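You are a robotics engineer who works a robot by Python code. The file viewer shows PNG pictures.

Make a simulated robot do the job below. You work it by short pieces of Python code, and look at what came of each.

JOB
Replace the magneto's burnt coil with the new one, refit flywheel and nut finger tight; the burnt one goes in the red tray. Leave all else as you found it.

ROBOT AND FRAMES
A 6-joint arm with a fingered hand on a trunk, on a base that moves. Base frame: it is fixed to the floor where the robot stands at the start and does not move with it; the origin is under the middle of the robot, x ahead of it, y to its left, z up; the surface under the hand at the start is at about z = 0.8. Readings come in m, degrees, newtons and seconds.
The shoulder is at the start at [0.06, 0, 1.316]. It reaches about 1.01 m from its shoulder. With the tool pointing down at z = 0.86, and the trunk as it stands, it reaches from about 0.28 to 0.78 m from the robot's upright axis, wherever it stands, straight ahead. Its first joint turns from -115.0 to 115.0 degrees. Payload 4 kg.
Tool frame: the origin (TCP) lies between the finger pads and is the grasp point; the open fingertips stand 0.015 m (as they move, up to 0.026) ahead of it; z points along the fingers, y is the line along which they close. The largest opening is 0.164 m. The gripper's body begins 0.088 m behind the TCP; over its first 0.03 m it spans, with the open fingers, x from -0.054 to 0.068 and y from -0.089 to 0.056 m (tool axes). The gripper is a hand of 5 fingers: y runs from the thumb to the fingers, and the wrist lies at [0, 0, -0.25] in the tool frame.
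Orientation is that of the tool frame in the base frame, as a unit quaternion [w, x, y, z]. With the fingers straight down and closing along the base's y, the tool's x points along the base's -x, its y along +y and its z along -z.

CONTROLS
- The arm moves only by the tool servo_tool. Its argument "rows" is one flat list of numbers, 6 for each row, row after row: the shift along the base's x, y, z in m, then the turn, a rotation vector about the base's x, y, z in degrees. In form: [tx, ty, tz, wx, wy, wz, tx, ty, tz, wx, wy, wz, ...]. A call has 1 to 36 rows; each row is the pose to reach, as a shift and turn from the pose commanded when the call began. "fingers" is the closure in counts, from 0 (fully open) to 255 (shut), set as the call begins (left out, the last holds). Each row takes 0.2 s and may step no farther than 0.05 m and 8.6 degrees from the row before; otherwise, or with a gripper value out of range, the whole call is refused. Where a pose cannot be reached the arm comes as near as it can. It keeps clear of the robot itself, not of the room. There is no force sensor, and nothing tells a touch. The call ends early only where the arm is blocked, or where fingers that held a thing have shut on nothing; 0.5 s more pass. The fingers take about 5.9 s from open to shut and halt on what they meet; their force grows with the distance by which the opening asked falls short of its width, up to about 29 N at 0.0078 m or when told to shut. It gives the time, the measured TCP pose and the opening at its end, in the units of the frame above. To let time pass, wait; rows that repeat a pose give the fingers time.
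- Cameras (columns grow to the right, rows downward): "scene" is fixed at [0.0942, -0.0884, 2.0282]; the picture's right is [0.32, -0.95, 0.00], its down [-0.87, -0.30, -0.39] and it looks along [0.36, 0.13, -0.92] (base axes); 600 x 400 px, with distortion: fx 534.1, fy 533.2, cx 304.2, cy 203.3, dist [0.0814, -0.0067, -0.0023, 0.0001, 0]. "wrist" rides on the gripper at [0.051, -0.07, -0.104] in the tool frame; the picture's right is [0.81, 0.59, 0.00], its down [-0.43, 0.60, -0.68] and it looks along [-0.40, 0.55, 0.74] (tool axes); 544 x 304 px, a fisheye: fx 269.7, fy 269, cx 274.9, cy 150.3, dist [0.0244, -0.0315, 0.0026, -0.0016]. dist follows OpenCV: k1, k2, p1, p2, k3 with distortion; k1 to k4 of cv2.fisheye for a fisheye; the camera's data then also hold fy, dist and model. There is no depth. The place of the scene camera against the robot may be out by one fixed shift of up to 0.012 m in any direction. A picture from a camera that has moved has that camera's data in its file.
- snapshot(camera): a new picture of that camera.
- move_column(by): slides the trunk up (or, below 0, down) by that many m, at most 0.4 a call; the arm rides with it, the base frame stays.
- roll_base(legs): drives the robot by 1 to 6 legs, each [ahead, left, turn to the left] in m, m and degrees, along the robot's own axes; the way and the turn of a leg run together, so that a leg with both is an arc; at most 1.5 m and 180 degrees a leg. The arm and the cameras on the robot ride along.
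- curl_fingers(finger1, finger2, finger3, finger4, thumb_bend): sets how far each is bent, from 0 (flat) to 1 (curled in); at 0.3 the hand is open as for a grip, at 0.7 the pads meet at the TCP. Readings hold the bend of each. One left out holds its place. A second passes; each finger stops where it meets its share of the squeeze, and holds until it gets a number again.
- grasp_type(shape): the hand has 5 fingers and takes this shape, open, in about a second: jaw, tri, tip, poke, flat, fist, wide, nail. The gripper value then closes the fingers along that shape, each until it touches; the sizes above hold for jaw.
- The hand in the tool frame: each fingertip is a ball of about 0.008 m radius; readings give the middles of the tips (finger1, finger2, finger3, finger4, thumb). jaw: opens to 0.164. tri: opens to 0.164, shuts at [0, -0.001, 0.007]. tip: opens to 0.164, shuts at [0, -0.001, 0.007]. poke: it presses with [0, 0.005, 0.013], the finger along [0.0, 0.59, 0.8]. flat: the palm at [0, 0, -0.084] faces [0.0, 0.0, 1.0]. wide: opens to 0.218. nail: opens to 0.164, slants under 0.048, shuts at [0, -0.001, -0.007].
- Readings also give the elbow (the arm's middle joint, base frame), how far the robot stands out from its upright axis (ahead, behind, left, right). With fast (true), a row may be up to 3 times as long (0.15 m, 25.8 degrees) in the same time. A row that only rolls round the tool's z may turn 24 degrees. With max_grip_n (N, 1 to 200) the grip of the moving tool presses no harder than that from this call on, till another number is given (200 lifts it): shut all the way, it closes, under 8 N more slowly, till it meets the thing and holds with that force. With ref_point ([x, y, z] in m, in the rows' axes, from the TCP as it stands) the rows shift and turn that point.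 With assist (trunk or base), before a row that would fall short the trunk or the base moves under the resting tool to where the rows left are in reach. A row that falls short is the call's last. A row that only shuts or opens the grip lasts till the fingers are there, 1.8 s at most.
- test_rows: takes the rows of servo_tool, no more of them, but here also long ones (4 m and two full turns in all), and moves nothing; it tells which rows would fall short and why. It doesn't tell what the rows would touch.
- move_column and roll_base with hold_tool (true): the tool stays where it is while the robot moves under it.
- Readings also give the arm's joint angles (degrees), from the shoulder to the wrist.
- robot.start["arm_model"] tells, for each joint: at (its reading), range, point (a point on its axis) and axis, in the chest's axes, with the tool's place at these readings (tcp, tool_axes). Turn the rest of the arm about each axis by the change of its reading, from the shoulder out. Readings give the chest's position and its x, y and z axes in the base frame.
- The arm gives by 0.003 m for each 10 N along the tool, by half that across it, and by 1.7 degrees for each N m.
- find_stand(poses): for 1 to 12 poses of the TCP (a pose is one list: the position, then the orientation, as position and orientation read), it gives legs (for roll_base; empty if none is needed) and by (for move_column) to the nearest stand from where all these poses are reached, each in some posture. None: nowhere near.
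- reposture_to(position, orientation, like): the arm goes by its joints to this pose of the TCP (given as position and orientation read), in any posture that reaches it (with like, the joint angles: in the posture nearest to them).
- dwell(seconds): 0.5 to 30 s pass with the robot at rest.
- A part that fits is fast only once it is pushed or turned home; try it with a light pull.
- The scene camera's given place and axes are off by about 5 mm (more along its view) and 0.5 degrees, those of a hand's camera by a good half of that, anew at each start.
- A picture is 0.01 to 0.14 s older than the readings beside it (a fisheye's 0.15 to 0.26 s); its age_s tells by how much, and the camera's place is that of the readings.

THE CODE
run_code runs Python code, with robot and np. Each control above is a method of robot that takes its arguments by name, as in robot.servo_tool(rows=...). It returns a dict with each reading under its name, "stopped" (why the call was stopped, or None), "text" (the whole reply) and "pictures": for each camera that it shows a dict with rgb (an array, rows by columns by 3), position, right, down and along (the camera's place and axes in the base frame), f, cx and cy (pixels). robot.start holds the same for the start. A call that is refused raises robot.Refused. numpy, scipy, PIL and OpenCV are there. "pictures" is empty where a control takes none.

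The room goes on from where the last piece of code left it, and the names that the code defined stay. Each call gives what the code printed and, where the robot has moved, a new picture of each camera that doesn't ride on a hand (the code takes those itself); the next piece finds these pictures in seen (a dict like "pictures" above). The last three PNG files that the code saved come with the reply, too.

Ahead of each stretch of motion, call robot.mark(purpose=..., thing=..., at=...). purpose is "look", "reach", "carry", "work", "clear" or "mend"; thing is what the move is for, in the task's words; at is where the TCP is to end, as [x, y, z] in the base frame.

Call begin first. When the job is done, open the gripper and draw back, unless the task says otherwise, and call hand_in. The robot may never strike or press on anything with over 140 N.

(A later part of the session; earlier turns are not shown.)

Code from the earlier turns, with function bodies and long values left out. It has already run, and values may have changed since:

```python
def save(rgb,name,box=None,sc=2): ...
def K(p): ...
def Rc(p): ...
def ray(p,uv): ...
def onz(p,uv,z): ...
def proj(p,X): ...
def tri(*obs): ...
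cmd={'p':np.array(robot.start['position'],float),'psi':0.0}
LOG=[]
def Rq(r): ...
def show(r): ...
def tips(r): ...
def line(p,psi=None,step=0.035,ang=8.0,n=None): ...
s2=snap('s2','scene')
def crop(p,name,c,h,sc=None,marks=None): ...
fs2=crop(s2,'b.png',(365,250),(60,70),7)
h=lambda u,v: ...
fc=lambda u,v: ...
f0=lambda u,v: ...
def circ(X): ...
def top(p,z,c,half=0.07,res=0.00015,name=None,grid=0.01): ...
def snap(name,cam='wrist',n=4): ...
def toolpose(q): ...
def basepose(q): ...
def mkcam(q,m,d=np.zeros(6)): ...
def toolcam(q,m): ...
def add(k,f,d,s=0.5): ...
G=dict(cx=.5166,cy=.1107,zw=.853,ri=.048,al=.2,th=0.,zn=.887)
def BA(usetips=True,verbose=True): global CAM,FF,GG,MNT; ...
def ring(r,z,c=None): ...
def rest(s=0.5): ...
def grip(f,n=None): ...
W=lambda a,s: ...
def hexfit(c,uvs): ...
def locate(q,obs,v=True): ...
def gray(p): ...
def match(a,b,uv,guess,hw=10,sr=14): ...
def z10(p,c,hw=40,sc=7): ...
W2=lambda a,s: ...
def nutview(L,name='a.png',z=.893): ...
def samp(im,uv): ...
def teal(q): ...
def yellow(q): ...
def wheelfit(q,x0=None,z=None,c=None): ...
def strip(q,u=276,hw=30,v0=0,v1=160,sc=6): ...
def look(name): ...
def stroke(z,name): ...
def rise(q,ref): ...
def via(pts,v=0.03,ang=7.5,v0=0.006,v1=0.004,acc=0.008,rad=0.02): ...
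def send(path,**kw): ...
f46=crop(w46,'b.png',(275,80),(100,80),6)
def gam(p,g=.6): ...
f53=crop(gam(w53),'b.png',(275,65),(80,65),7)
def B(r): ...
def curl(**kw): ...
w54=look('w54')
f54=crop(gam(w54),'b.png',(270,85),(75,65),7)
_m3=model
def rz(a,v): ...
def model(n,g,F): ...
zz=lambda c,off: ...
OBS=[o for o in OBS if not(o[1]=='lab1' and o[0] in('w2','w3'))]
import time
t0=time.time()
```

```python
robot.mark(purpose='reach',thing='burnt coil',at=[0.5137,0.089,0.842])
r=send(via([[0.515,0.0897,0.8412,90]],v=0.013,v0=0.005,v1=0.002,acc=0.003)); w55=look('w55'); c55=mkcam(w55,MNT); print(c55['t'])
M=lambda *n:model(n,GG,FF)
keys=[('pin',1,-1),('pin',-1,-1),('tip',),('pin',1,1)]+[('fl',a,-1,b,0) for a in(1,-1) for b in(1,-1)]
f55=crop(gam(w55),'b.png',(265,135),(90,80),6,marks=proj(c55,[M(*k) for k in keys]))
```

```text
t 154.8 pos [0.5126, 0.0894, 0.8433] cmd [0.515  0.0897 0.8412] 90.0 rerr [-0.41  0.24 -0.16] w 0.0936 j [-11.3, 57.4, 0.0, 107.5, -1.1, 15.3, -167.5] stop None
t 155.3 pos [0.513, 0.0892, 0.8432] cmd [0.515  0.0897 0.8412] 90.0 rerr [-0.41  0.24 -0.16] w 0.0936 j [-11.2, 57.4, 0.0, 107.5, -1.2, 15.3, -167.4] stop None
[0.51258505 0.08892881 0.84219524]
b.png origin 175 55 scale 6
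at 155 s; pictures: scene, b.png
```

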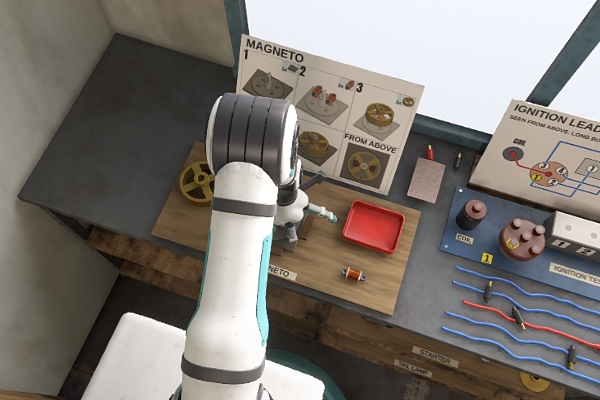

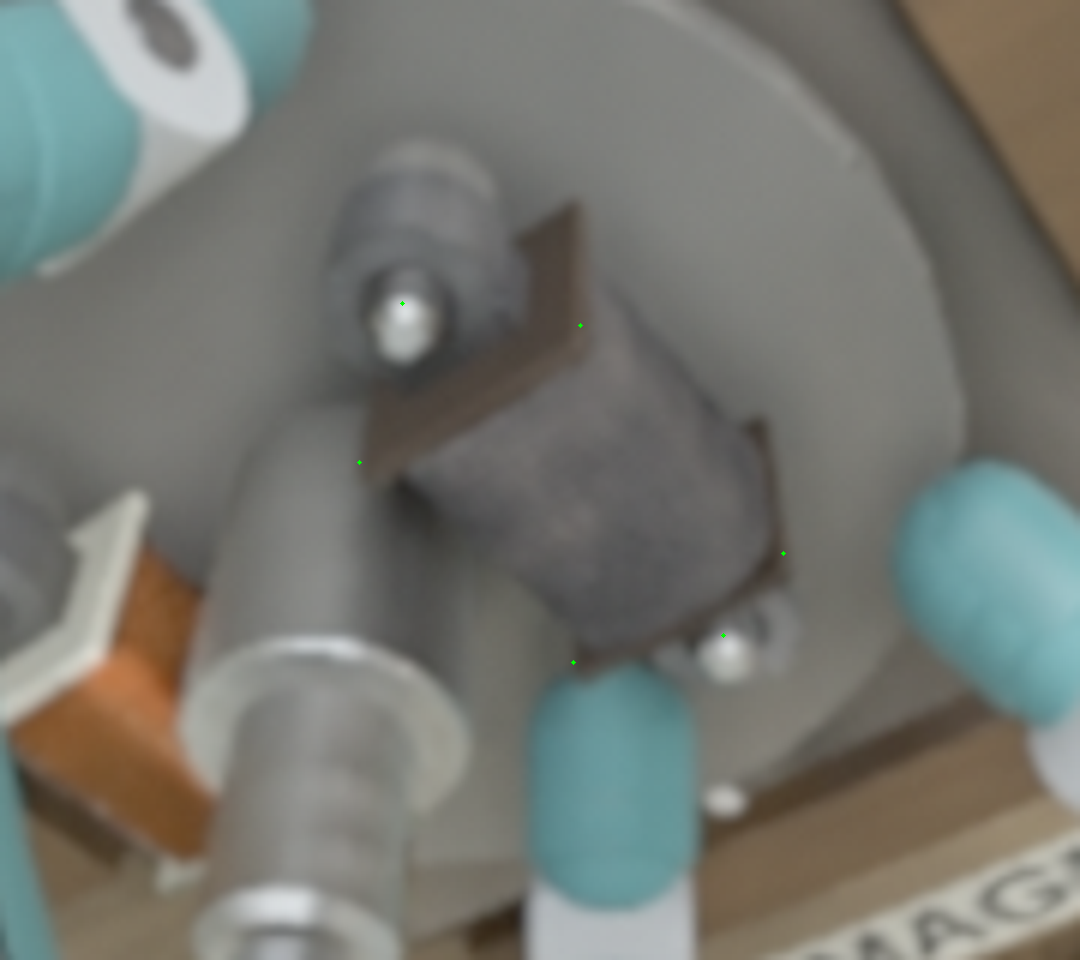

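```python
add('w55',f55,{('pin',1,-1):(403,325),('pin',-1,-1):(727,655),('mark',):(723,801),('fl',1,1,-1,1):(143,494),('fl',1,1,-1,0):(95,655),('fl',-1,1,1,0):(165,887),('fl',1,-1,-1,1):(575,203),('fl',1,-1,1,0):(363,474),('fl',1,-1,-1,0):(579,340),('fl',-1,-1,-1,1):(768,420),('fl',-1,-1,-1,0):(788,572),('fl',-1,-1,1,0):(580,682)})
G.update(GG); BA(True); print(CAM['w55']['t'])
```

```text
cost 138.4 n 266 mount mm [ 1.2 -4.5 -1.9] [-0.33  0.11 -0.09] sd [0.4 0.5 0.6]
{'cx': (0.5175, 0.0004), 'cy': (0.116, 0.0004), 'zw': (0.8615, 0.0007), 'ri': (0.0469, 0.0002), 'al': (0.1959, 0.0014), 'th': (-0.0063, 0.0037), 'zn': (0.8936, 0.0007), 'hth': (-0.0616, 0.0081), 'hr': (0.0109, 0.0001), 'ht': (0.8938, 0.0007), 'hb': (0.8836, 0.0007), 'th2': (0.0493, 0.0046), 'hth2': (-0.0616, 0.0148), 'th3': (0.0631, 0.0031), 'cx3': (0.5176, 0.0003), 'cy3': (0.1166, 0.0004), 'sth': (0.0011, 0.0033), 'px': (0.0226, 0.0001), 'py': (0.0275, 0.0001), 'zp': (0.844, 0.0008), 'fl': (0.0146, 0.0001), 'fw': (0.011, 0.0001), 'zf': (0.847, 0.0008), 'fh': (0.0214, 0.0003), 'mr': (0.0667, 0.0006), 'zm': (0.8192, 0.0011), 'nx': (0.4416, 0.0005), 'ny': (-0.1036, 0.0006), 'nz': (0.8339, 0.0008), 'nth': (-0.0032, 0.008), 'de': (0.0068, 0.0005)}
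{'bf': [0.6467, -0.2123, 0.8147], 'eL': [0.4408, -0.0807, 0.8304], 'eR': [0.4414, -0.1261, 0.8287], 'lab1': [0.3866, 0.0229, 0.8146], 'pc': [0.5853, 0.047, 0.8192]}
w0 tcp-cmd [-1.   0.1 -0.4]
w1 tcp-cmd [-1.9  0.3  0.4]
w2 tcp-cmd [-1.2  1.1  0.4]
w3 tcp-cmd [-1.9 -0.4  1.4]
w37 tcp-cmd [-1.1 -0.   0.1]
w38 tcp-cmd [-1.9 -0.4 -0.4]
w4 tcp-cmd [-1.6 -0.3  0.8]
w46 tcp-cmd [-2.4 -0.6 -0.1]
w47 tcp-cmd [-2.  -0.1  0.7]
w53 tcp-cmd [-0.9 -0.1 -0.8]
w54 tcp-cmd [-0.9 -1.   0.7]
w55 tcp-cmd [-1.8 -0.9  0. ]
w7 tcp-cmd [-3.8 -0.5  0.6]
big [('w3', ('win', 45, -1), array([-3.4, -0. ])), ('w0', ('ax', 'zn'), array([0. , 2.3])), ('w0', ('win', 225, 1), array([ 2.6, -0.5])), ('w3', ('hex', 34, 'ht'), array([ 0.1, -2.2])), ('w3', ('hex', -146, 'ht'), array([ 2.3, -1.9])), ('w3', ('hex', 154, 'ht'), array([2.8, 1.1])), ('w2', ('hex', 94, 'ht'), array([ 3.2, -0.2])), ('w2', ('hex', 34, 'ht'), array([2.9, 1.5])), ('w2', ('hex', 154, 'ht'), array([ 0.8, -2.5])), ('w54', ('fl', 1, 1, -1, 0), array([-1.6, -2.6]))]
[-3.   0.8 -1.1  2.4  4.   1.2 -1.  -0.9 -1.4 -1.2 -1.8  0.6  0.8 -2.1
 -0.8 -0.2  1.   2.1  0.5 -1.8]
[0.51321029 0.08884006 0.84122515]
at 155 s; pictures: none, as the robot has not moved
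```

```python
r=curl(finger2=B(.0215),finger3=B(.0215),thumb_bend=B(.0375)); w56=look('w56'); print(LOG[-1][1]['fingertips'],LOG[-1][1]['bend'])
f56=crop(gam(w56),'b.png',(265,135),(90,80),6)
```

```text
t 156.6 pos [0.5141, 0.0898, 0.8418] cmd [0.515  0.0897 0.8412] 90.0 rerr [-0.32  0.32 -0.16] w 0.0918 j [-11.2, 57.4, 0.0, 107.4, -0.9, 15.5, -167.8] stop None
[[0.1052, -0.0338, -0.0061], [0.0144, 0.0179, 0.007], [-0.0128, 0.018, 0.0073], [-0.1051, -0.034, -0.0076], [-0.0001, -0.0384, 0.0076]] [0.12, 0.62, 0.63, 0.12, 0.55]
t 157.1 pos [0.5151, 0.0882, 0.8419] cmd [0.515  0.0897 0.8412] 90.0 rerr [-0.41  0.08 -0.16] w 0.0917 j [-11.2, 57.5, 0.0, 107.4, -1.2, 15.2, -167.5] stop None
[[0.1052, -0.0338, -0.0061], [0.0129, 0.0189, 0.0065], [-0.014, 0.0175, 0.0059], [-0.1051, -0.034, -0.0076], [-0.0004, -0.0386, 0.0062]] [0.12, 0.63, 0.63, 0.12, 0.55]
b.png origin 175 55 scale 6
at 157 s; pictures: scene, b.png
```

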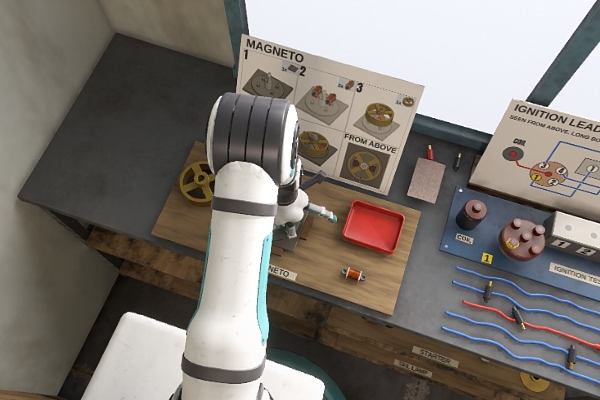

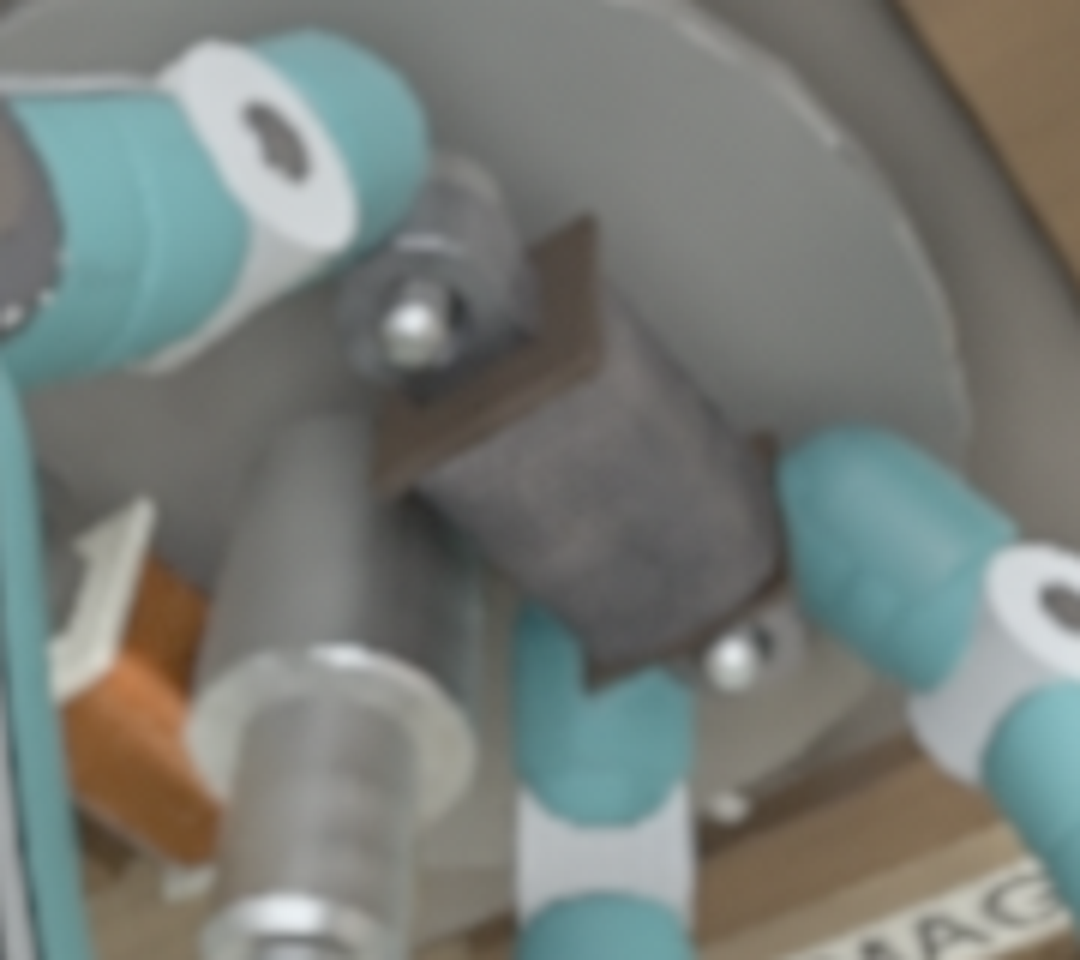

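```python
robot.mark(purpose='work',thing='burnt coil',at=[0.5137,0.089,0.868])
r=send(line([0.515,0.0897,0.849],90,n=5)); w57=look('w57'); print(LOG[-1][1]['fingertips'],LOG[-1][1]['bend'])
f57=crop(gam(w57),'b.png',(265,135),(90,80),6)
```

```text
t 158.3 pos [0.5155, 0.0882, 0.8487] cmd [0.515  0.0897 0.849 ] 90.0 rerr [-0.49  0.   -0.16] w 0.0917 j [-11.2, 56.3, 0.0, 108.1, -1.3, 15.5, -167.4] stop None
t 158.8 pos [0.5155, 0.0882, 0.8487] cmd [0.515  0.0897 0.849 ] 90.0 rerr [-0.49  0.   -0.16] w 0.0917 j [-11.2, 56.3, 0.0, 108.1, -1.3, 15.5, -167.4] stop None
[[0.1052, -0.0338, -0.0061], [0.0127, 0.0187, 0.0058], [-0.0139, 0.0187, 0.0058], [-0.1051, -0.034, -0.0076], [-0.0004, -0.0378, 0.0064]] [0.12, 0.63, 0.63, 0.12, 0.55]
b.png origin 175 55 scale 6
at 159 s; pictures: scene, b.png
```

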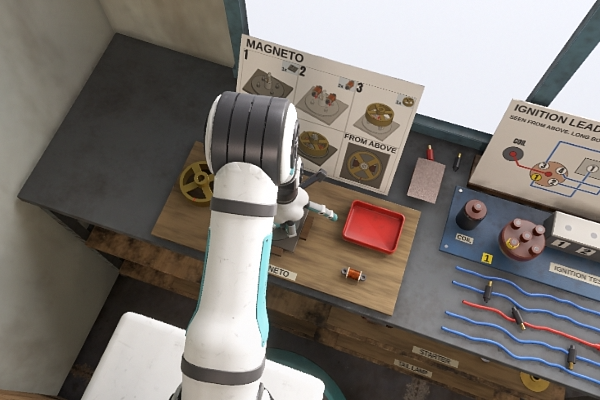

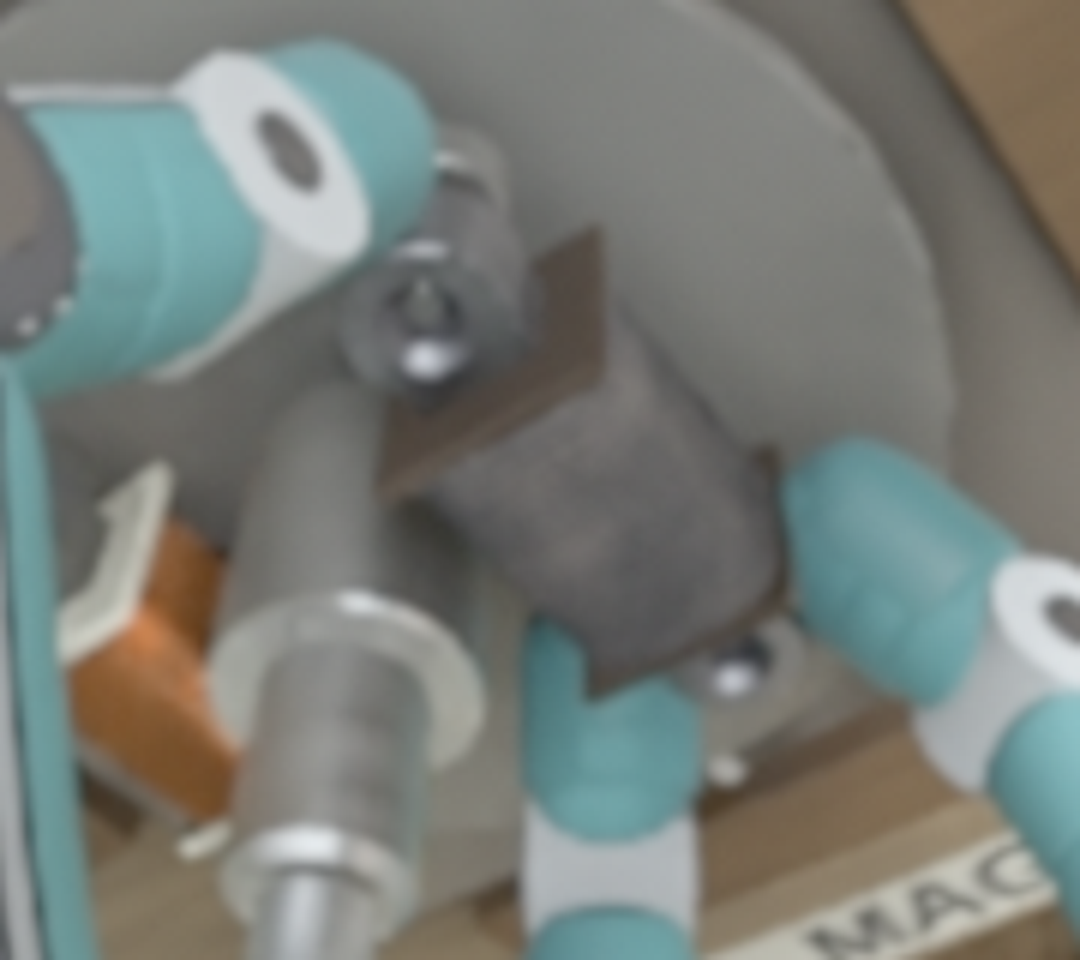

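```python
r=send(line([0.515,0.0897,0.866],90,n=6)); w58=look('w58'); print(LOG[-1][1]['fingertips'],LOG[-1][1]['bend'])
f58=crop(gam(w58),'b.png',(265,135),(90,80),6)
C0,C1=CAM['w0'],CAM['w1']
for n,a,b in [('tray -x-y',(516,180),(477,217)),('tray -x+y',(604,290),(660,137)),('tray +x+y',(524,337),(711,270)),('tray +x-y',(424,252),(540,328)),('poster',(429,290),(632,316))]:
    print(n,tri((C0,h(*a)),(C1,h(*b))))
for uv in [(590,522),(262,402),(345,140),(700,250)]: print(onz(s2,fs2(*uv),.838)+[0.001,-.015,0])
```

```text
t 160.5 pos [0.5137, 0.09, 0.8672] cmd [0.515  0.0897 0.866 ] 90.0 rerr [-0.49  0.32 -0.16] w 0.0917 j [-11.3, 53.7, 0.0, 109.5, -1.1, 16.9, -167.5] stop None
t 161.0 pos [0.514, 0.0897, 0.8671] cmd [0.515  0.0897 0.866 ] 90.0 rerr [-0.49  0.32 -0.16] w 0.0917 j [-11.2, 53.7, 0.0, 109.5, -1.1, 16.9, -167.5] stop None
[[0.1052, -0.0338, -0.0061], [0.0114, 0.02, 0.0059], [-0.0145, 0.0205, 0.0065], [-0.1051, -0.034, -0.0076], [-0.0004, -0.0363, 0.0064]] [0.12, 0.63, 0.62, 0.12, 0.55]
b.png origin 175 55 scale 6
tray -x-y (array([ 0.5197, -0.175 ,  0.8244]), [0.0013, 0.0013])
tray -x+y (array([ 0.5163, -0.0515,  0.836 ]), [0.0033, 0.0033])
tray +x+y (array([ 0.606 , -0.0524,  0.8478]), [0.0018, 0.0018])
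tray +x-y (array([ 0.6115, -0.176 ,  0.8428]), [0.0001, 0.0001])
poster (array([ 0.6666, -0.123 ,  0.8046]), [0.0001, 0.0001])
[ 0.50815888 -0.1691106   0.838     ]
[ 0.51303981 -0.05404536  0.838     ]
[ 0.61384742 -0.05254675  0.838     ]
[ 0.61381619 -0.17865367  0.838     ]
at 161 s; pictures: scene, b.png
```

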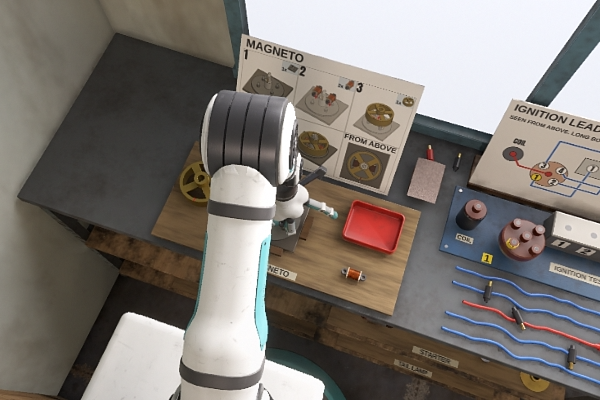

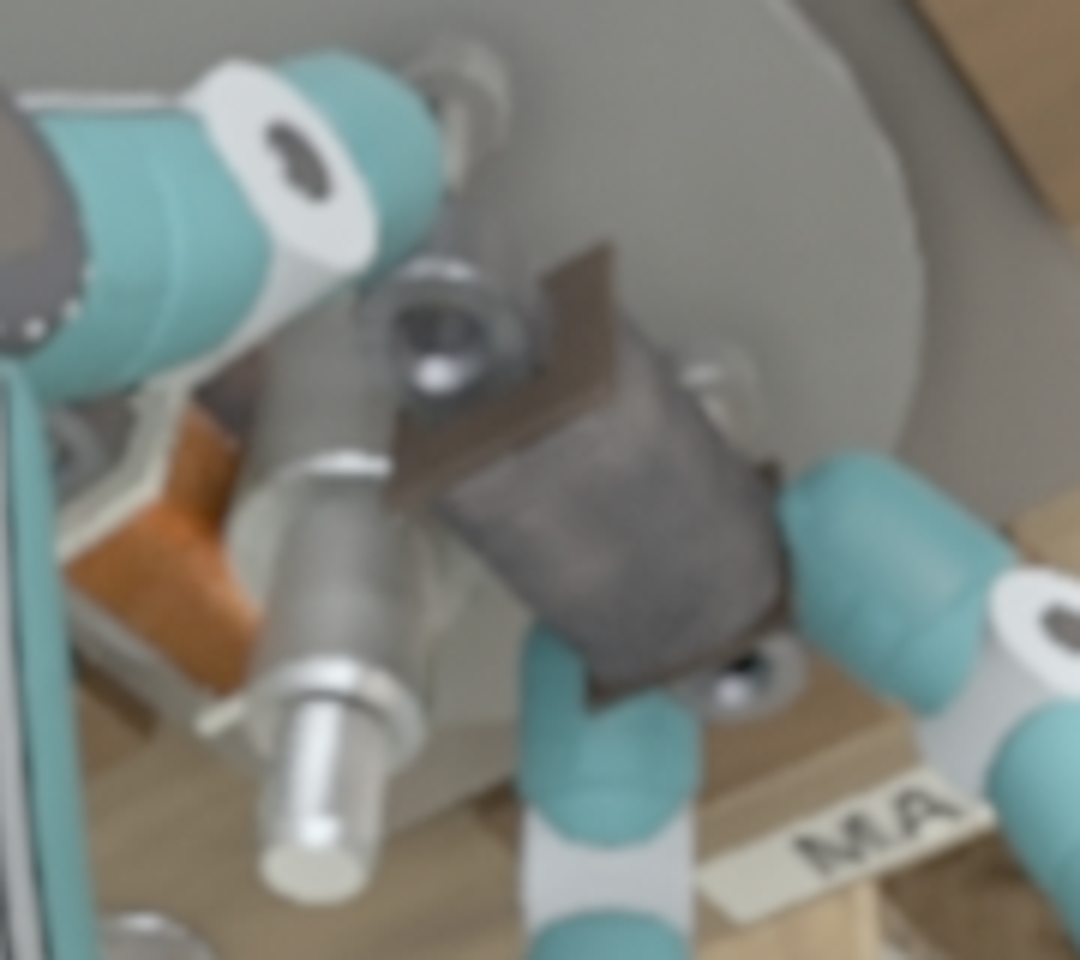

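```python
robot.mark(purpose='carry',thing='burnt coil',at=[0.56,-0.108,0.831])
path=via([[0.515,0.075,0.91,88],[0.5615,-0.108,0.90,3],[0.5615,-0.108,0.8305,3]],v=0.022,v0=0.005,v1=0.002,acc=0.004,rad=0.03); print(len(path))
r=send(path); print(r['fingertips']); w59=look('w59'); save(w59['rgb'],'a.png')
s6=snap('s6','scene',8); fs6=crop(s6,'c.png',(275,218),(40,40),12)
```

```text
23
t 166.0 pos [0.5606, -0.1086, 0.8318] cmd [ 0.5615 -0.108   0.8305] 3.0 rerr [-0.23  0.11  0.21] w 0.0917 j [12.2, 62.2, 0.0, 97.0, -0.5, 20.8, -105.0] stop None
[[0.1052, -0.0338, -0.0061], [0.0114, 0.02, 0.0059], [-0.0145, 0.0205, 0.0065], [-0.1051, -0.034, -0.0076], [-0.0004, -0.0363, 0.0064]]
t 166.5 pos [0.5613, -0.1082, 0.8321] cmd [ 0.5615 -0.108   0.8305] 3.0 rerr [-0.12  0.11  0.21] w 0.0921 j [12.3, 62.1, 0.0, 96.9, -0.2, 21.0, -105.3] stop None
c.png origin 235 178 scale 12
at 166 s; pictures: scene, a.png, c.png
```

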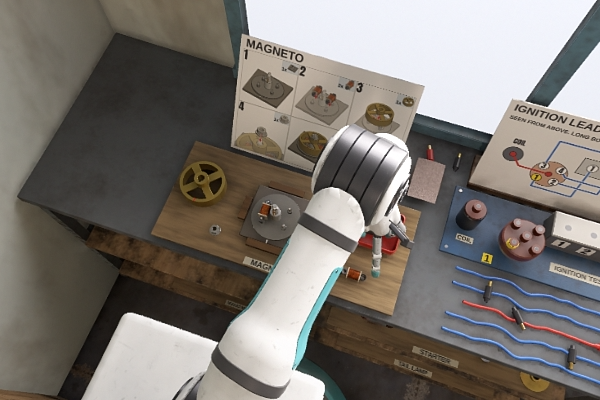

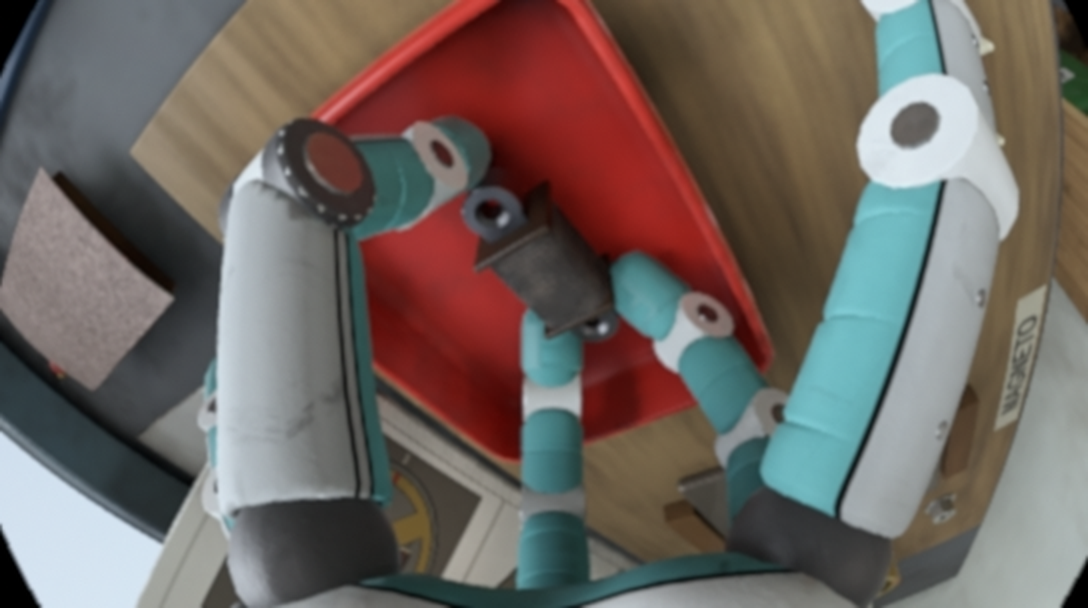

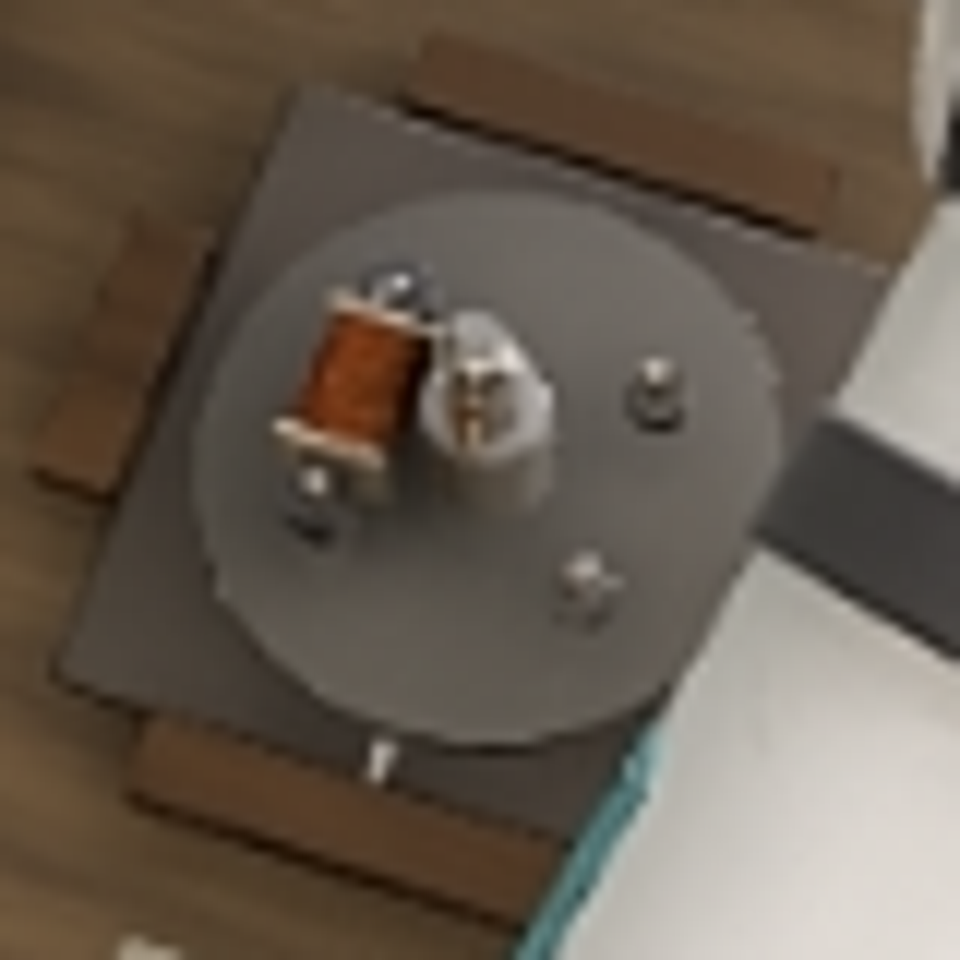

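```python
robot.mark(purpose='clear',thing='burnt coil',at=[0.56,-0.108,0.875])
r=curl(finger2=B(.034),finger3=B(.034),thumb_bend=B(.049))
robot.mark(purpose='reach',thing='new coil',at=[0.4416,-0.0996,0.830])
path=via([[0.5615,-0.108,0.88,3],[0.443,-0.0996,0.88,0],[0.443,-0.0996,0.856,0]],v=0.025,v0=0.005,v1=0.004,acc=0.004,rad=0.02); print(len(path))
r=send(path); w60=look('w60'); save(w60['rgb'],'a.png'); c60=mkcam(w60,MNT)
nk=[('neye',1),('neye',-1)]+[('nfl',a,b,0) for a in(1,-1) for b in(1,-1)]
f60=crop(w60,'b.png',(270,100),(50,50),10,marks=proj(c60,[M(*k) for k in nk]))
```

```text
t 167.8 pos [0.5616, -0.1095, 0.8327] cmd [ 0.5615 -0.108   0.8305] 3.0 rerr [-0.12  0.11  0.21] w 0.0928 j [12.3, 62.0, 0.0, 96.9, -0.3, 21.0, -105.2] stop None
[[0.1052, -0.0338, -0.0061], [0.0228, 0.0257, 0.0076], [-0.0186, 0.0248, 0.0076], [-0.1051, -0.034, -0.0076], [0.0006, -0.0485, 0.0066]] [0.12, 0.56, 0.58, 0.12, 0.51]
14
t 171.7 pos [0.4403, -0.0995, 0.8569] cmd [ 0.443  -0.0996  0.856 ] 0.0 rerr [0.   0.11 0.11] w 0.0931 j [14.7, 52.0, 0.0, 120.5, 0.4, 7.5, -105.3] stop None
t 172.2 pos [0.4402, -0.0994, 0.8569] cmd [ 0.443  -0.0996  0.856 ] 0.0 rerr [0.   0.11 0.11] w 0.0931 j [14.7, 52.0, 0.0, 120.6, 0.4, 7.5, -105.3] stop None
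b.png origin 220 50 scale 10
at 172 s; pictures: scene, a.png, b.png
```

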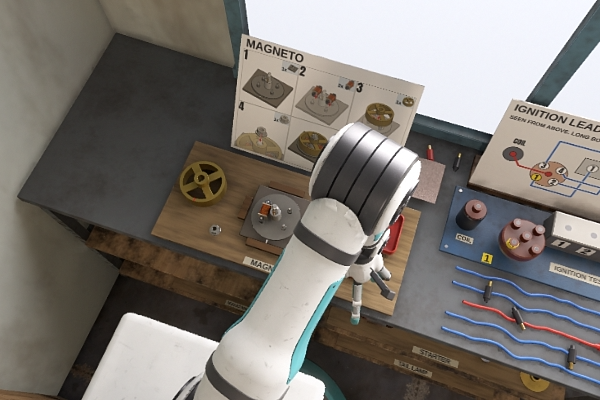

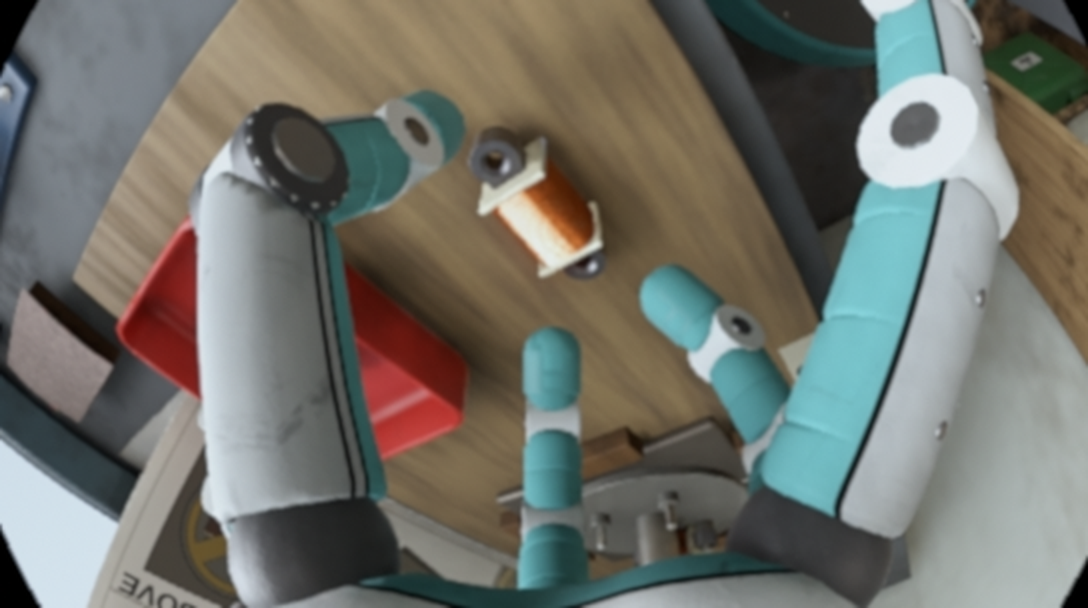

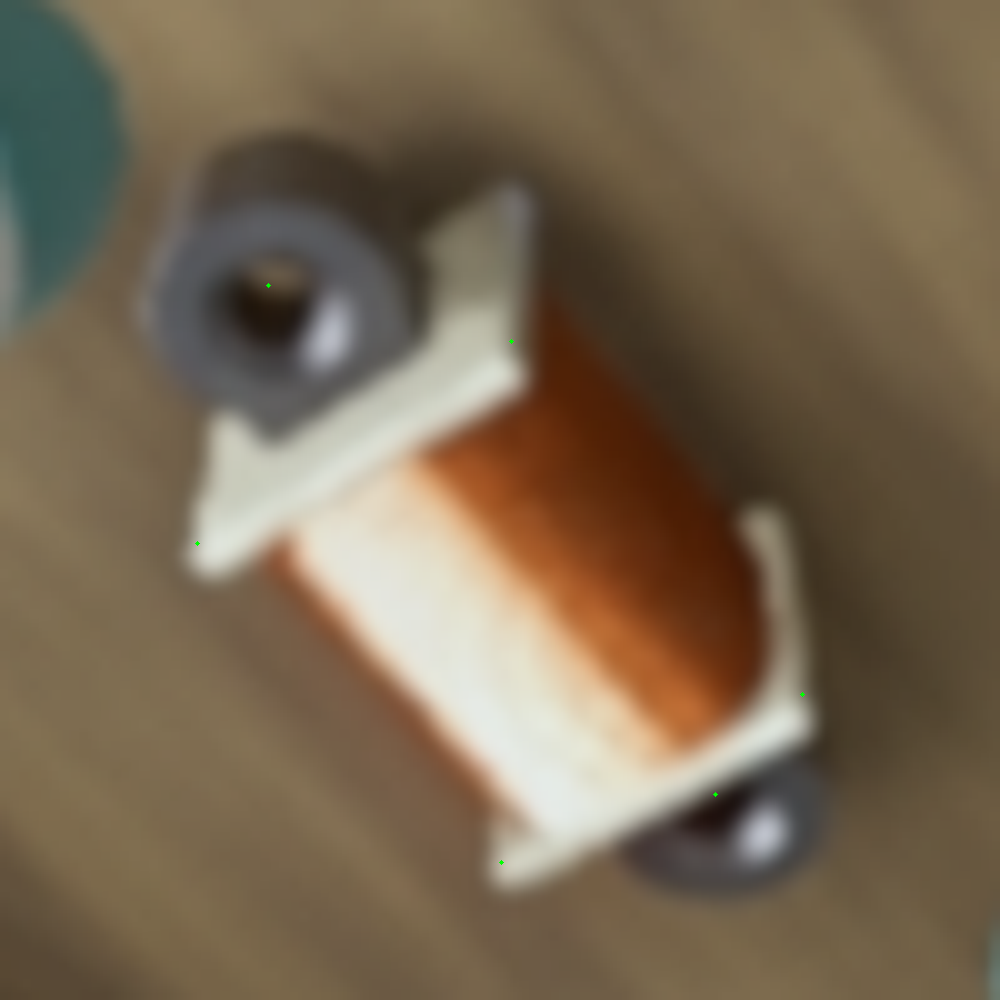

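```python
add('w60',f60,{('nfl',-1,-1,0):(515,367),('nfl',-1,1,0):(198,563),('nfl',1,-1,0):(808,728),('nfl',1,1,0):(502,880),('nfl',-1,-1,1):(512,188),('nfl',1,-1,1):(772,515),('neye',-1):(277,312),('neye',1):(722,820)})
G.update(GG); BA(True,False); e=CAM['w60']['t']-w60['cmd']['p']; print(e)
tgt=np.array([GG['nx'],GG['ny']+.0035,GG['nz']-.004])-e; print(tgt)
assert np.linalg.norm(tgt-[.444,-.0996,.830])<.004
r=curl(finger4=0.0)
r=send(via([[*tgt,0]],v=0.008,v0=0.004,v1=0.002,acc=0.002)); w61=look('w61'); c61=mkcam(w61,MNT); print(LOG[-1][1]['fingertips'])
f61=crop(w61,'b.png',(265,135),(90,80),6,marks=proj(c61,[M(*k) for k in nk])); save(w61['rgb'],'a.png')
```

```text
cost 145.7 n 282 mount mm [ 1.4 -4.5 -1.8] [-0.36  0.1  -0.06] sd [0.4 0.4 0.6]
{'cx': (0.5177, 0.0004), 'cy': (0.116, 0.0004), 'zw': (0.8617, 0.0007), 'ri': (0.0469, 0.0002), 'al': (0.1958, 0.0014), 'th': (-0.0067, 0.0036), 'zn': (0.8937, 0.0006), 'hth': (-0.062, 0.0081), 'hr': (0.0109, 0.0001), 'ht': (0.8939, 0.0006), 'hb': (0.8837, 0.0007), 'th2': (0.0492, 0.0045), 'hth2': (-0.0617, 0.0148), 'th3': (0.0625, 0.0029), 'cx3': (0.5175, 0.0003), 'cy3': (0.1165, 0.0003), 'sth': (0.0005, 0.0032), 'px': (0.0226, 0.0001), 'py': (0.0275, 0.0001), 'zp': (0.8441, 0.0008), 'fl': (0.0146, 0.0001), 'fw': (0.011, 0.0001), 'zf': (0.8472, 0.0008), 'fh': (0.0216, 0.0003), 'mr': (0.0666, 0.0006), 'zm': (0.8194, 0.0011), 'nx': (0.4418, 0.0004), 'ny': (-0.103, 0.0005), 'nz': (0.8345, 0.0007), 'nth': (-0.0062, 0.0055), 'de': (0.0065, 0.0004)}
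{'bf': [0.6467, -0.2121, 0.815], 'eL': [0.4411, -0.0803, 0.8303], 'eR': [0.4417, -0.1257, 0.8286], 'lab1': [0.3865, 0.023, 0.8148], 'pc': [0.5853, 0.0471, 0.8197]}
[-0.00300837 -0.00032828  0.00016804]
[ 0.44479754 -0.09919395  0.83033244]
t 173.1 pos [0.4403, -0.0995, 0.8569] cmd [ 0.443  -0.0996  0.856 ] 0.0 rerr [0.   0.11 0.11] w 0.0931 j [14.7, 52.0, 0.0, 120.6, 0.4, 7.5, -105.3] stop None
[[0.1052, -0.0338, -0.0061], [0.0202, 0.0282, 0.0074], [-0.0202, 0.0274, 0.0068], [-0.1113, -0.0361, -0.0103], [0.0002, -0.0489, 0.0066]] [0.12, 0.57, 0.57, 0.04, 0.5]
t 175.0 pos [0.444, -0.099, 0.8315] cmd [ 0.4448 -0.0992  0.8303] 0.0 rerr [0. 0. 0.] w 0.0931 j [14.6, 56.3, 0.0, 118.0, 0.5, 5.7, -105.3] stop None
t 175.5 pos [0.4438, -0.0988, 0.8313] cmd [ 0.4448 -0.0992  0.8303] 0.0 rerr [0.   0.11 0.  ] w 0.0931 j [14.6, 56.3, 0.0, 117.9, 0.5, 5.8, -105.3] stop None
[[0.1052, -0.0338, -0.0061], [0.0202, 0.0282, 0.0074], [-0.0202, 0.0274, 0.0068], [-0.1128, -0.0362, -0.0096], [0.0002, -0.0489, 0.0066]]
b.png origin 175 55 scale 6
at 175 s; pictures: scene, b.png, a.png
```

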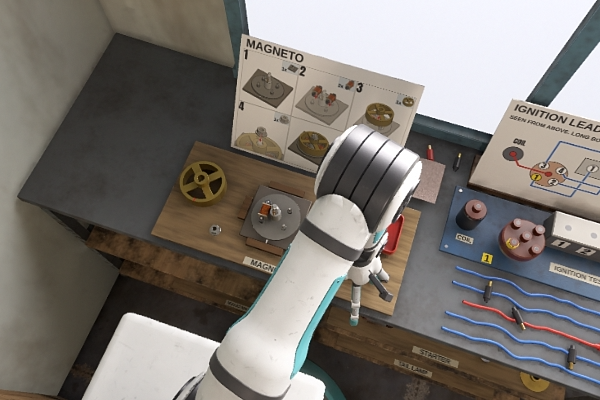

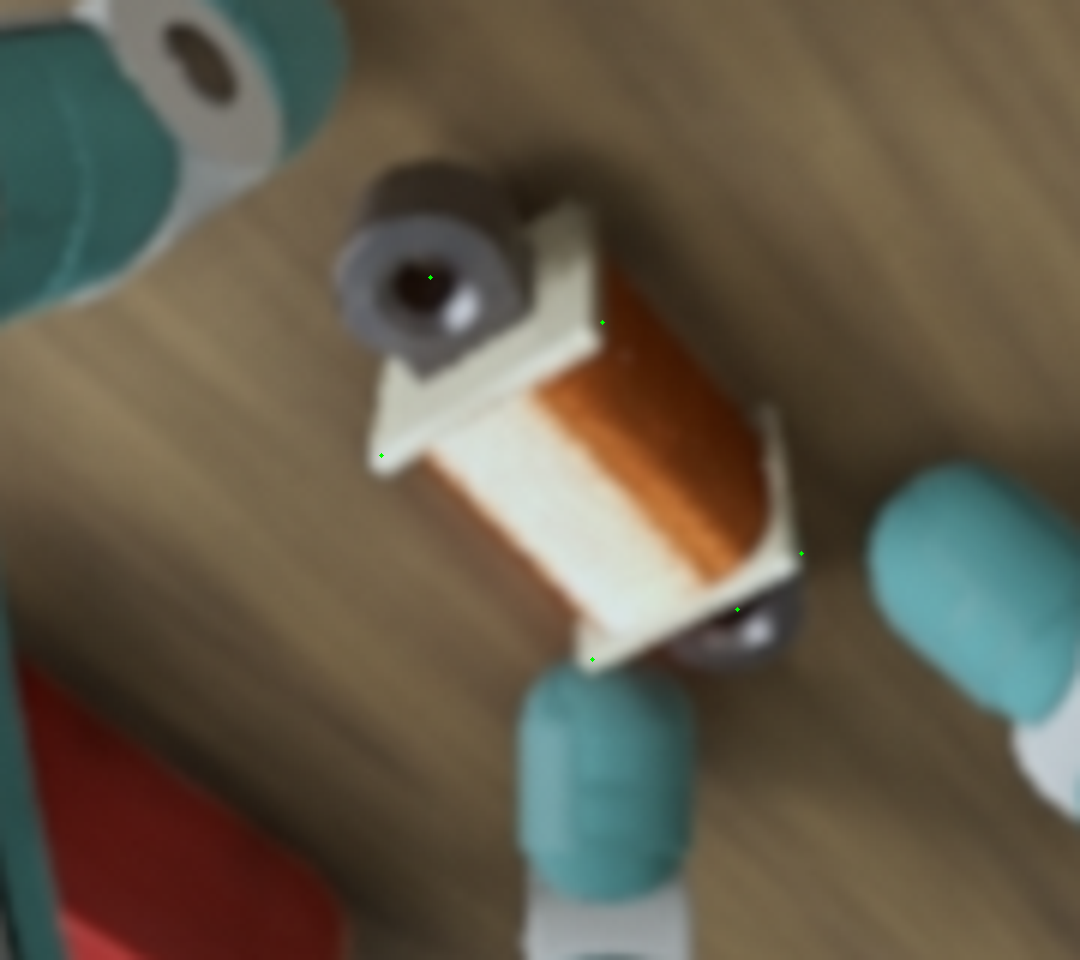

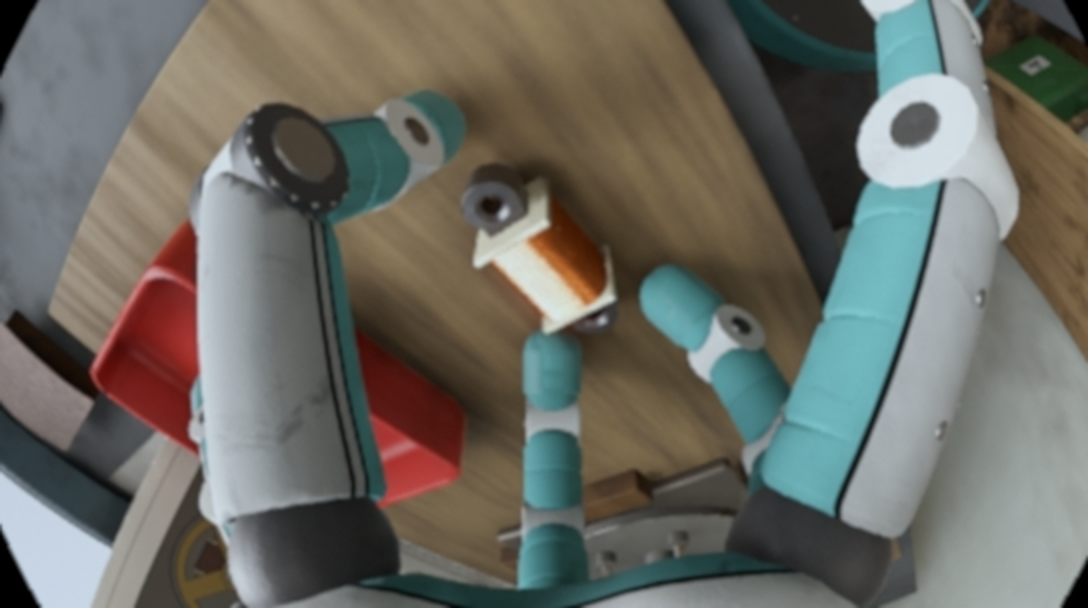

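```python
r=curl(finger2=B(.0215),finger3=B(.0215),thumb_bend=B(.038)); w62=look('w62'); print(LOG[-1][1]['fingertips'])
f62=crop(w62,'a.png',(265,135),(90,80),6)
robot.mark(purpose='carry',thing='new coil',at=[0.515,0.089,0.8425])
r=send(line(cmd['p']+[0,0,.02],0,n=4)); w63=snap('w63'); print(r['fingertips'])
f63=crop(w63,'b.png',(265,135),(90,80),6)
```

```text
t 176.8 pos [0.4438, -0.0986, 0.8314] cmd [ 0.4448 -0.0992  0.8303] 0.0 rerr [0.   0.11 0.11] w 0.0922 j [14.6, 56.3, 0.0, 117.9, 0.8, 5.9, -105.5] stop None
[[0.1052, -0.0338, -0.0061], [0.0134, 0.0173, 0.0065], [-0.014, 0.0166, 0.0071], [-0.1108, -0.0356, -0.0103], [0.0002, -0.0397, 0.0071]] [0.12, 0.63, 0.63, 0.06, 0.54]
t 177.3 pos [0.4439, -0.0988, 0.8314] cmd [ 0.4448 -0.0992  0.8303] 0.0 rerr [0.   0.11 0.11] w 0.0922 j [14.6, 56.3, 0.0, 117.9, 0.4, 5.8, -105.3] stop None
[[0.1052, -0.0338, -0.0061], [0.0134, 0.0173, 0.0065], [-0.0124, 0.0159, 0.0065], [-0.1108, -0.0356, -0.0103], [0.0007, -0.0415, 0.0073]]
a.png origin 175 55 scale 6
t 178.4 pos [0.4424, -0.0989, 0.8517] cmd [ 0.4448 -0.0992  0.8503] 0.0 rerr [0.   0.11 0.11] w 0.0922 j [14.6, 53.0, 0.0, 119.7, 0.4, 7.4, -105.2] stop None
[[0.1052, -0.0338, -0.0061], [0.0134, 0.0173, 0.0065], [-0.0124, 0.0159, 0.0065], [-0.1108, -0.0356, -0.0103], [0.0007, -0.0415, 0.0073]]
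b.png origin 175 55 scale 6
at 178 s; pictures: scene, a.png, b.png
```

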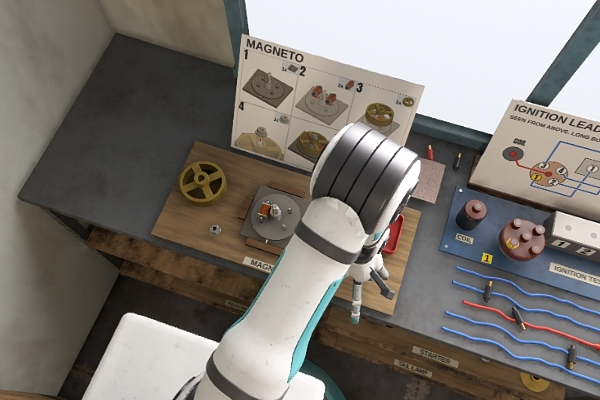

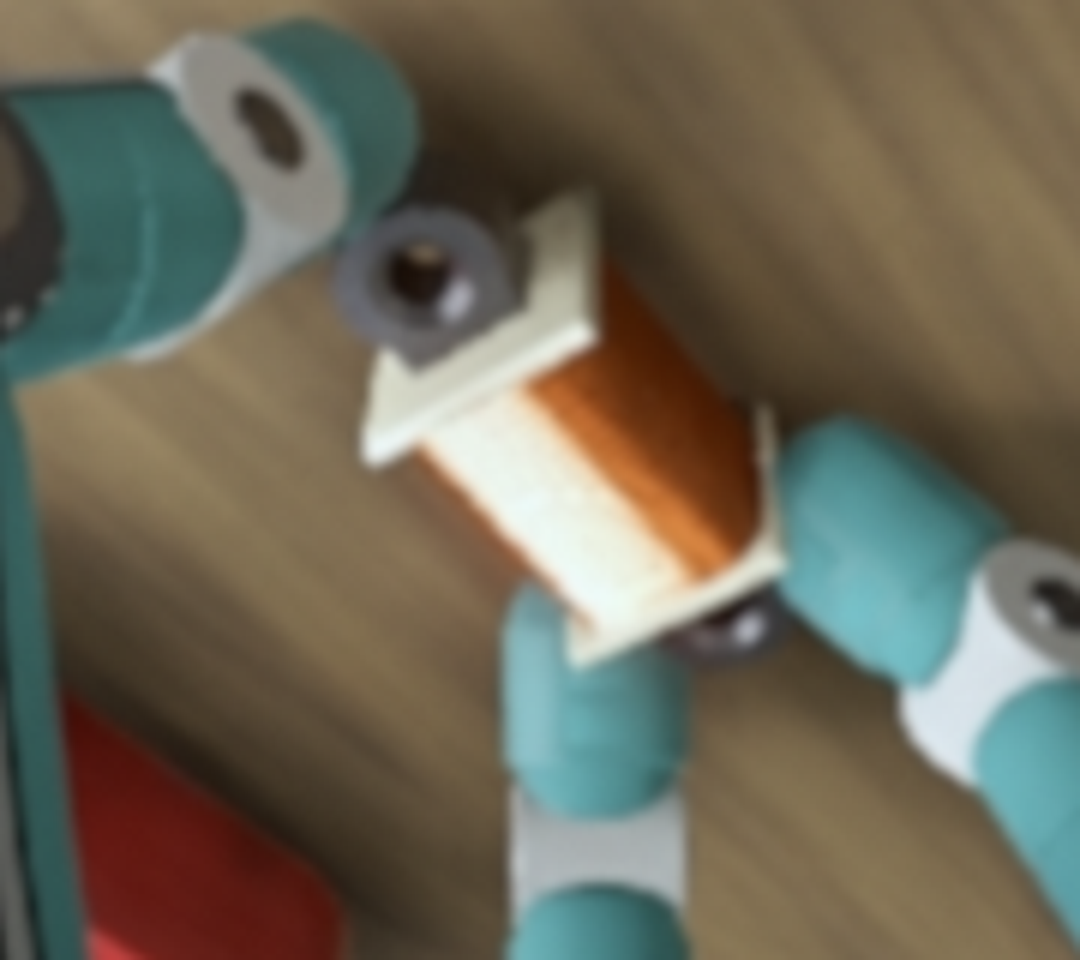

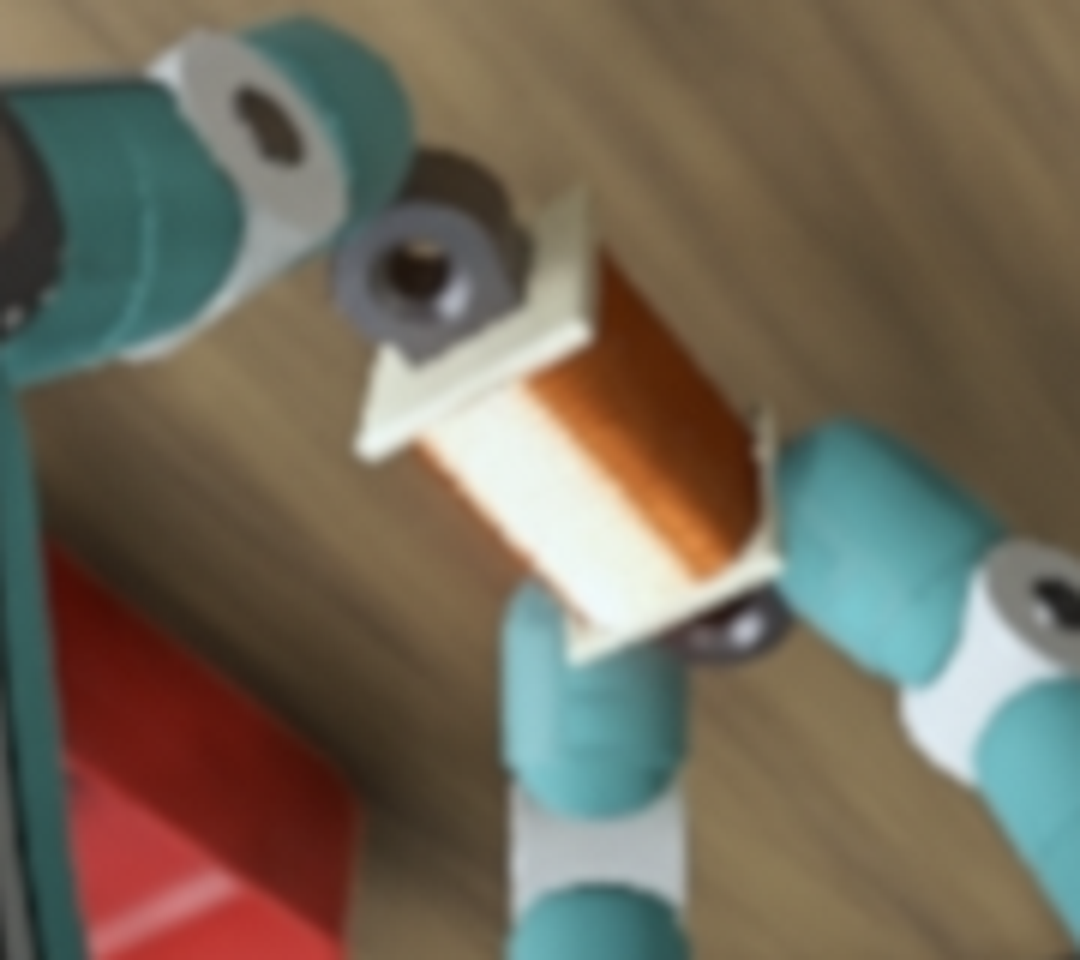

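```python
path=via([[0.452,-0.08,0.915,12],[0.5135,0.0897,0.915,90],[0.5135,0.0897,0.866,90]],v=0.022,v0=0.006,v1=0.003,acc=0.004,rad=0.022); print(len(path))
r=send(path); w64=look('w64'); print(LOG[-1][1]['fingertips']); c64=mkcam(w64,MNT)
f64=crop(gam(w64,.7),'b.png',(265,135),(90,80),6); save(w64['rgb'],'a.png')
```

```text
21
t 183.1 pos [0.513, 0.0903, 0.8659] cmd [0.5135 0.0897 0.866 ] 90.0 rerr [-0.16  0.16  0.16] w 0.0922 j [-11.3, 53.7, 0.0, 109.8, -0.4, 16.6, -168.4] stop None
t 183.6 pos [0.513, 0.0903, 0.8661] cmd [0.5135 0.0897 0.866 ] 90.0 rerr [-0.16  0.16  0.16] w 0.0922 j [-11.3, 53.6, 0.0, 109.8, -0.4, 16.5, -168.4] stop None
[[0.1052, -0.0338, -0.0061], [0.0134, 0.0173, 0.0065], [-0.0124, 0.0159, 0.0065], [-0.1109, -0.0366, -0.0103], [0.0007, -0.0415, 0.0073]]
b.png origin 175 55 scale 6
at 184 s; pictures: scene, b.png, a.png
```

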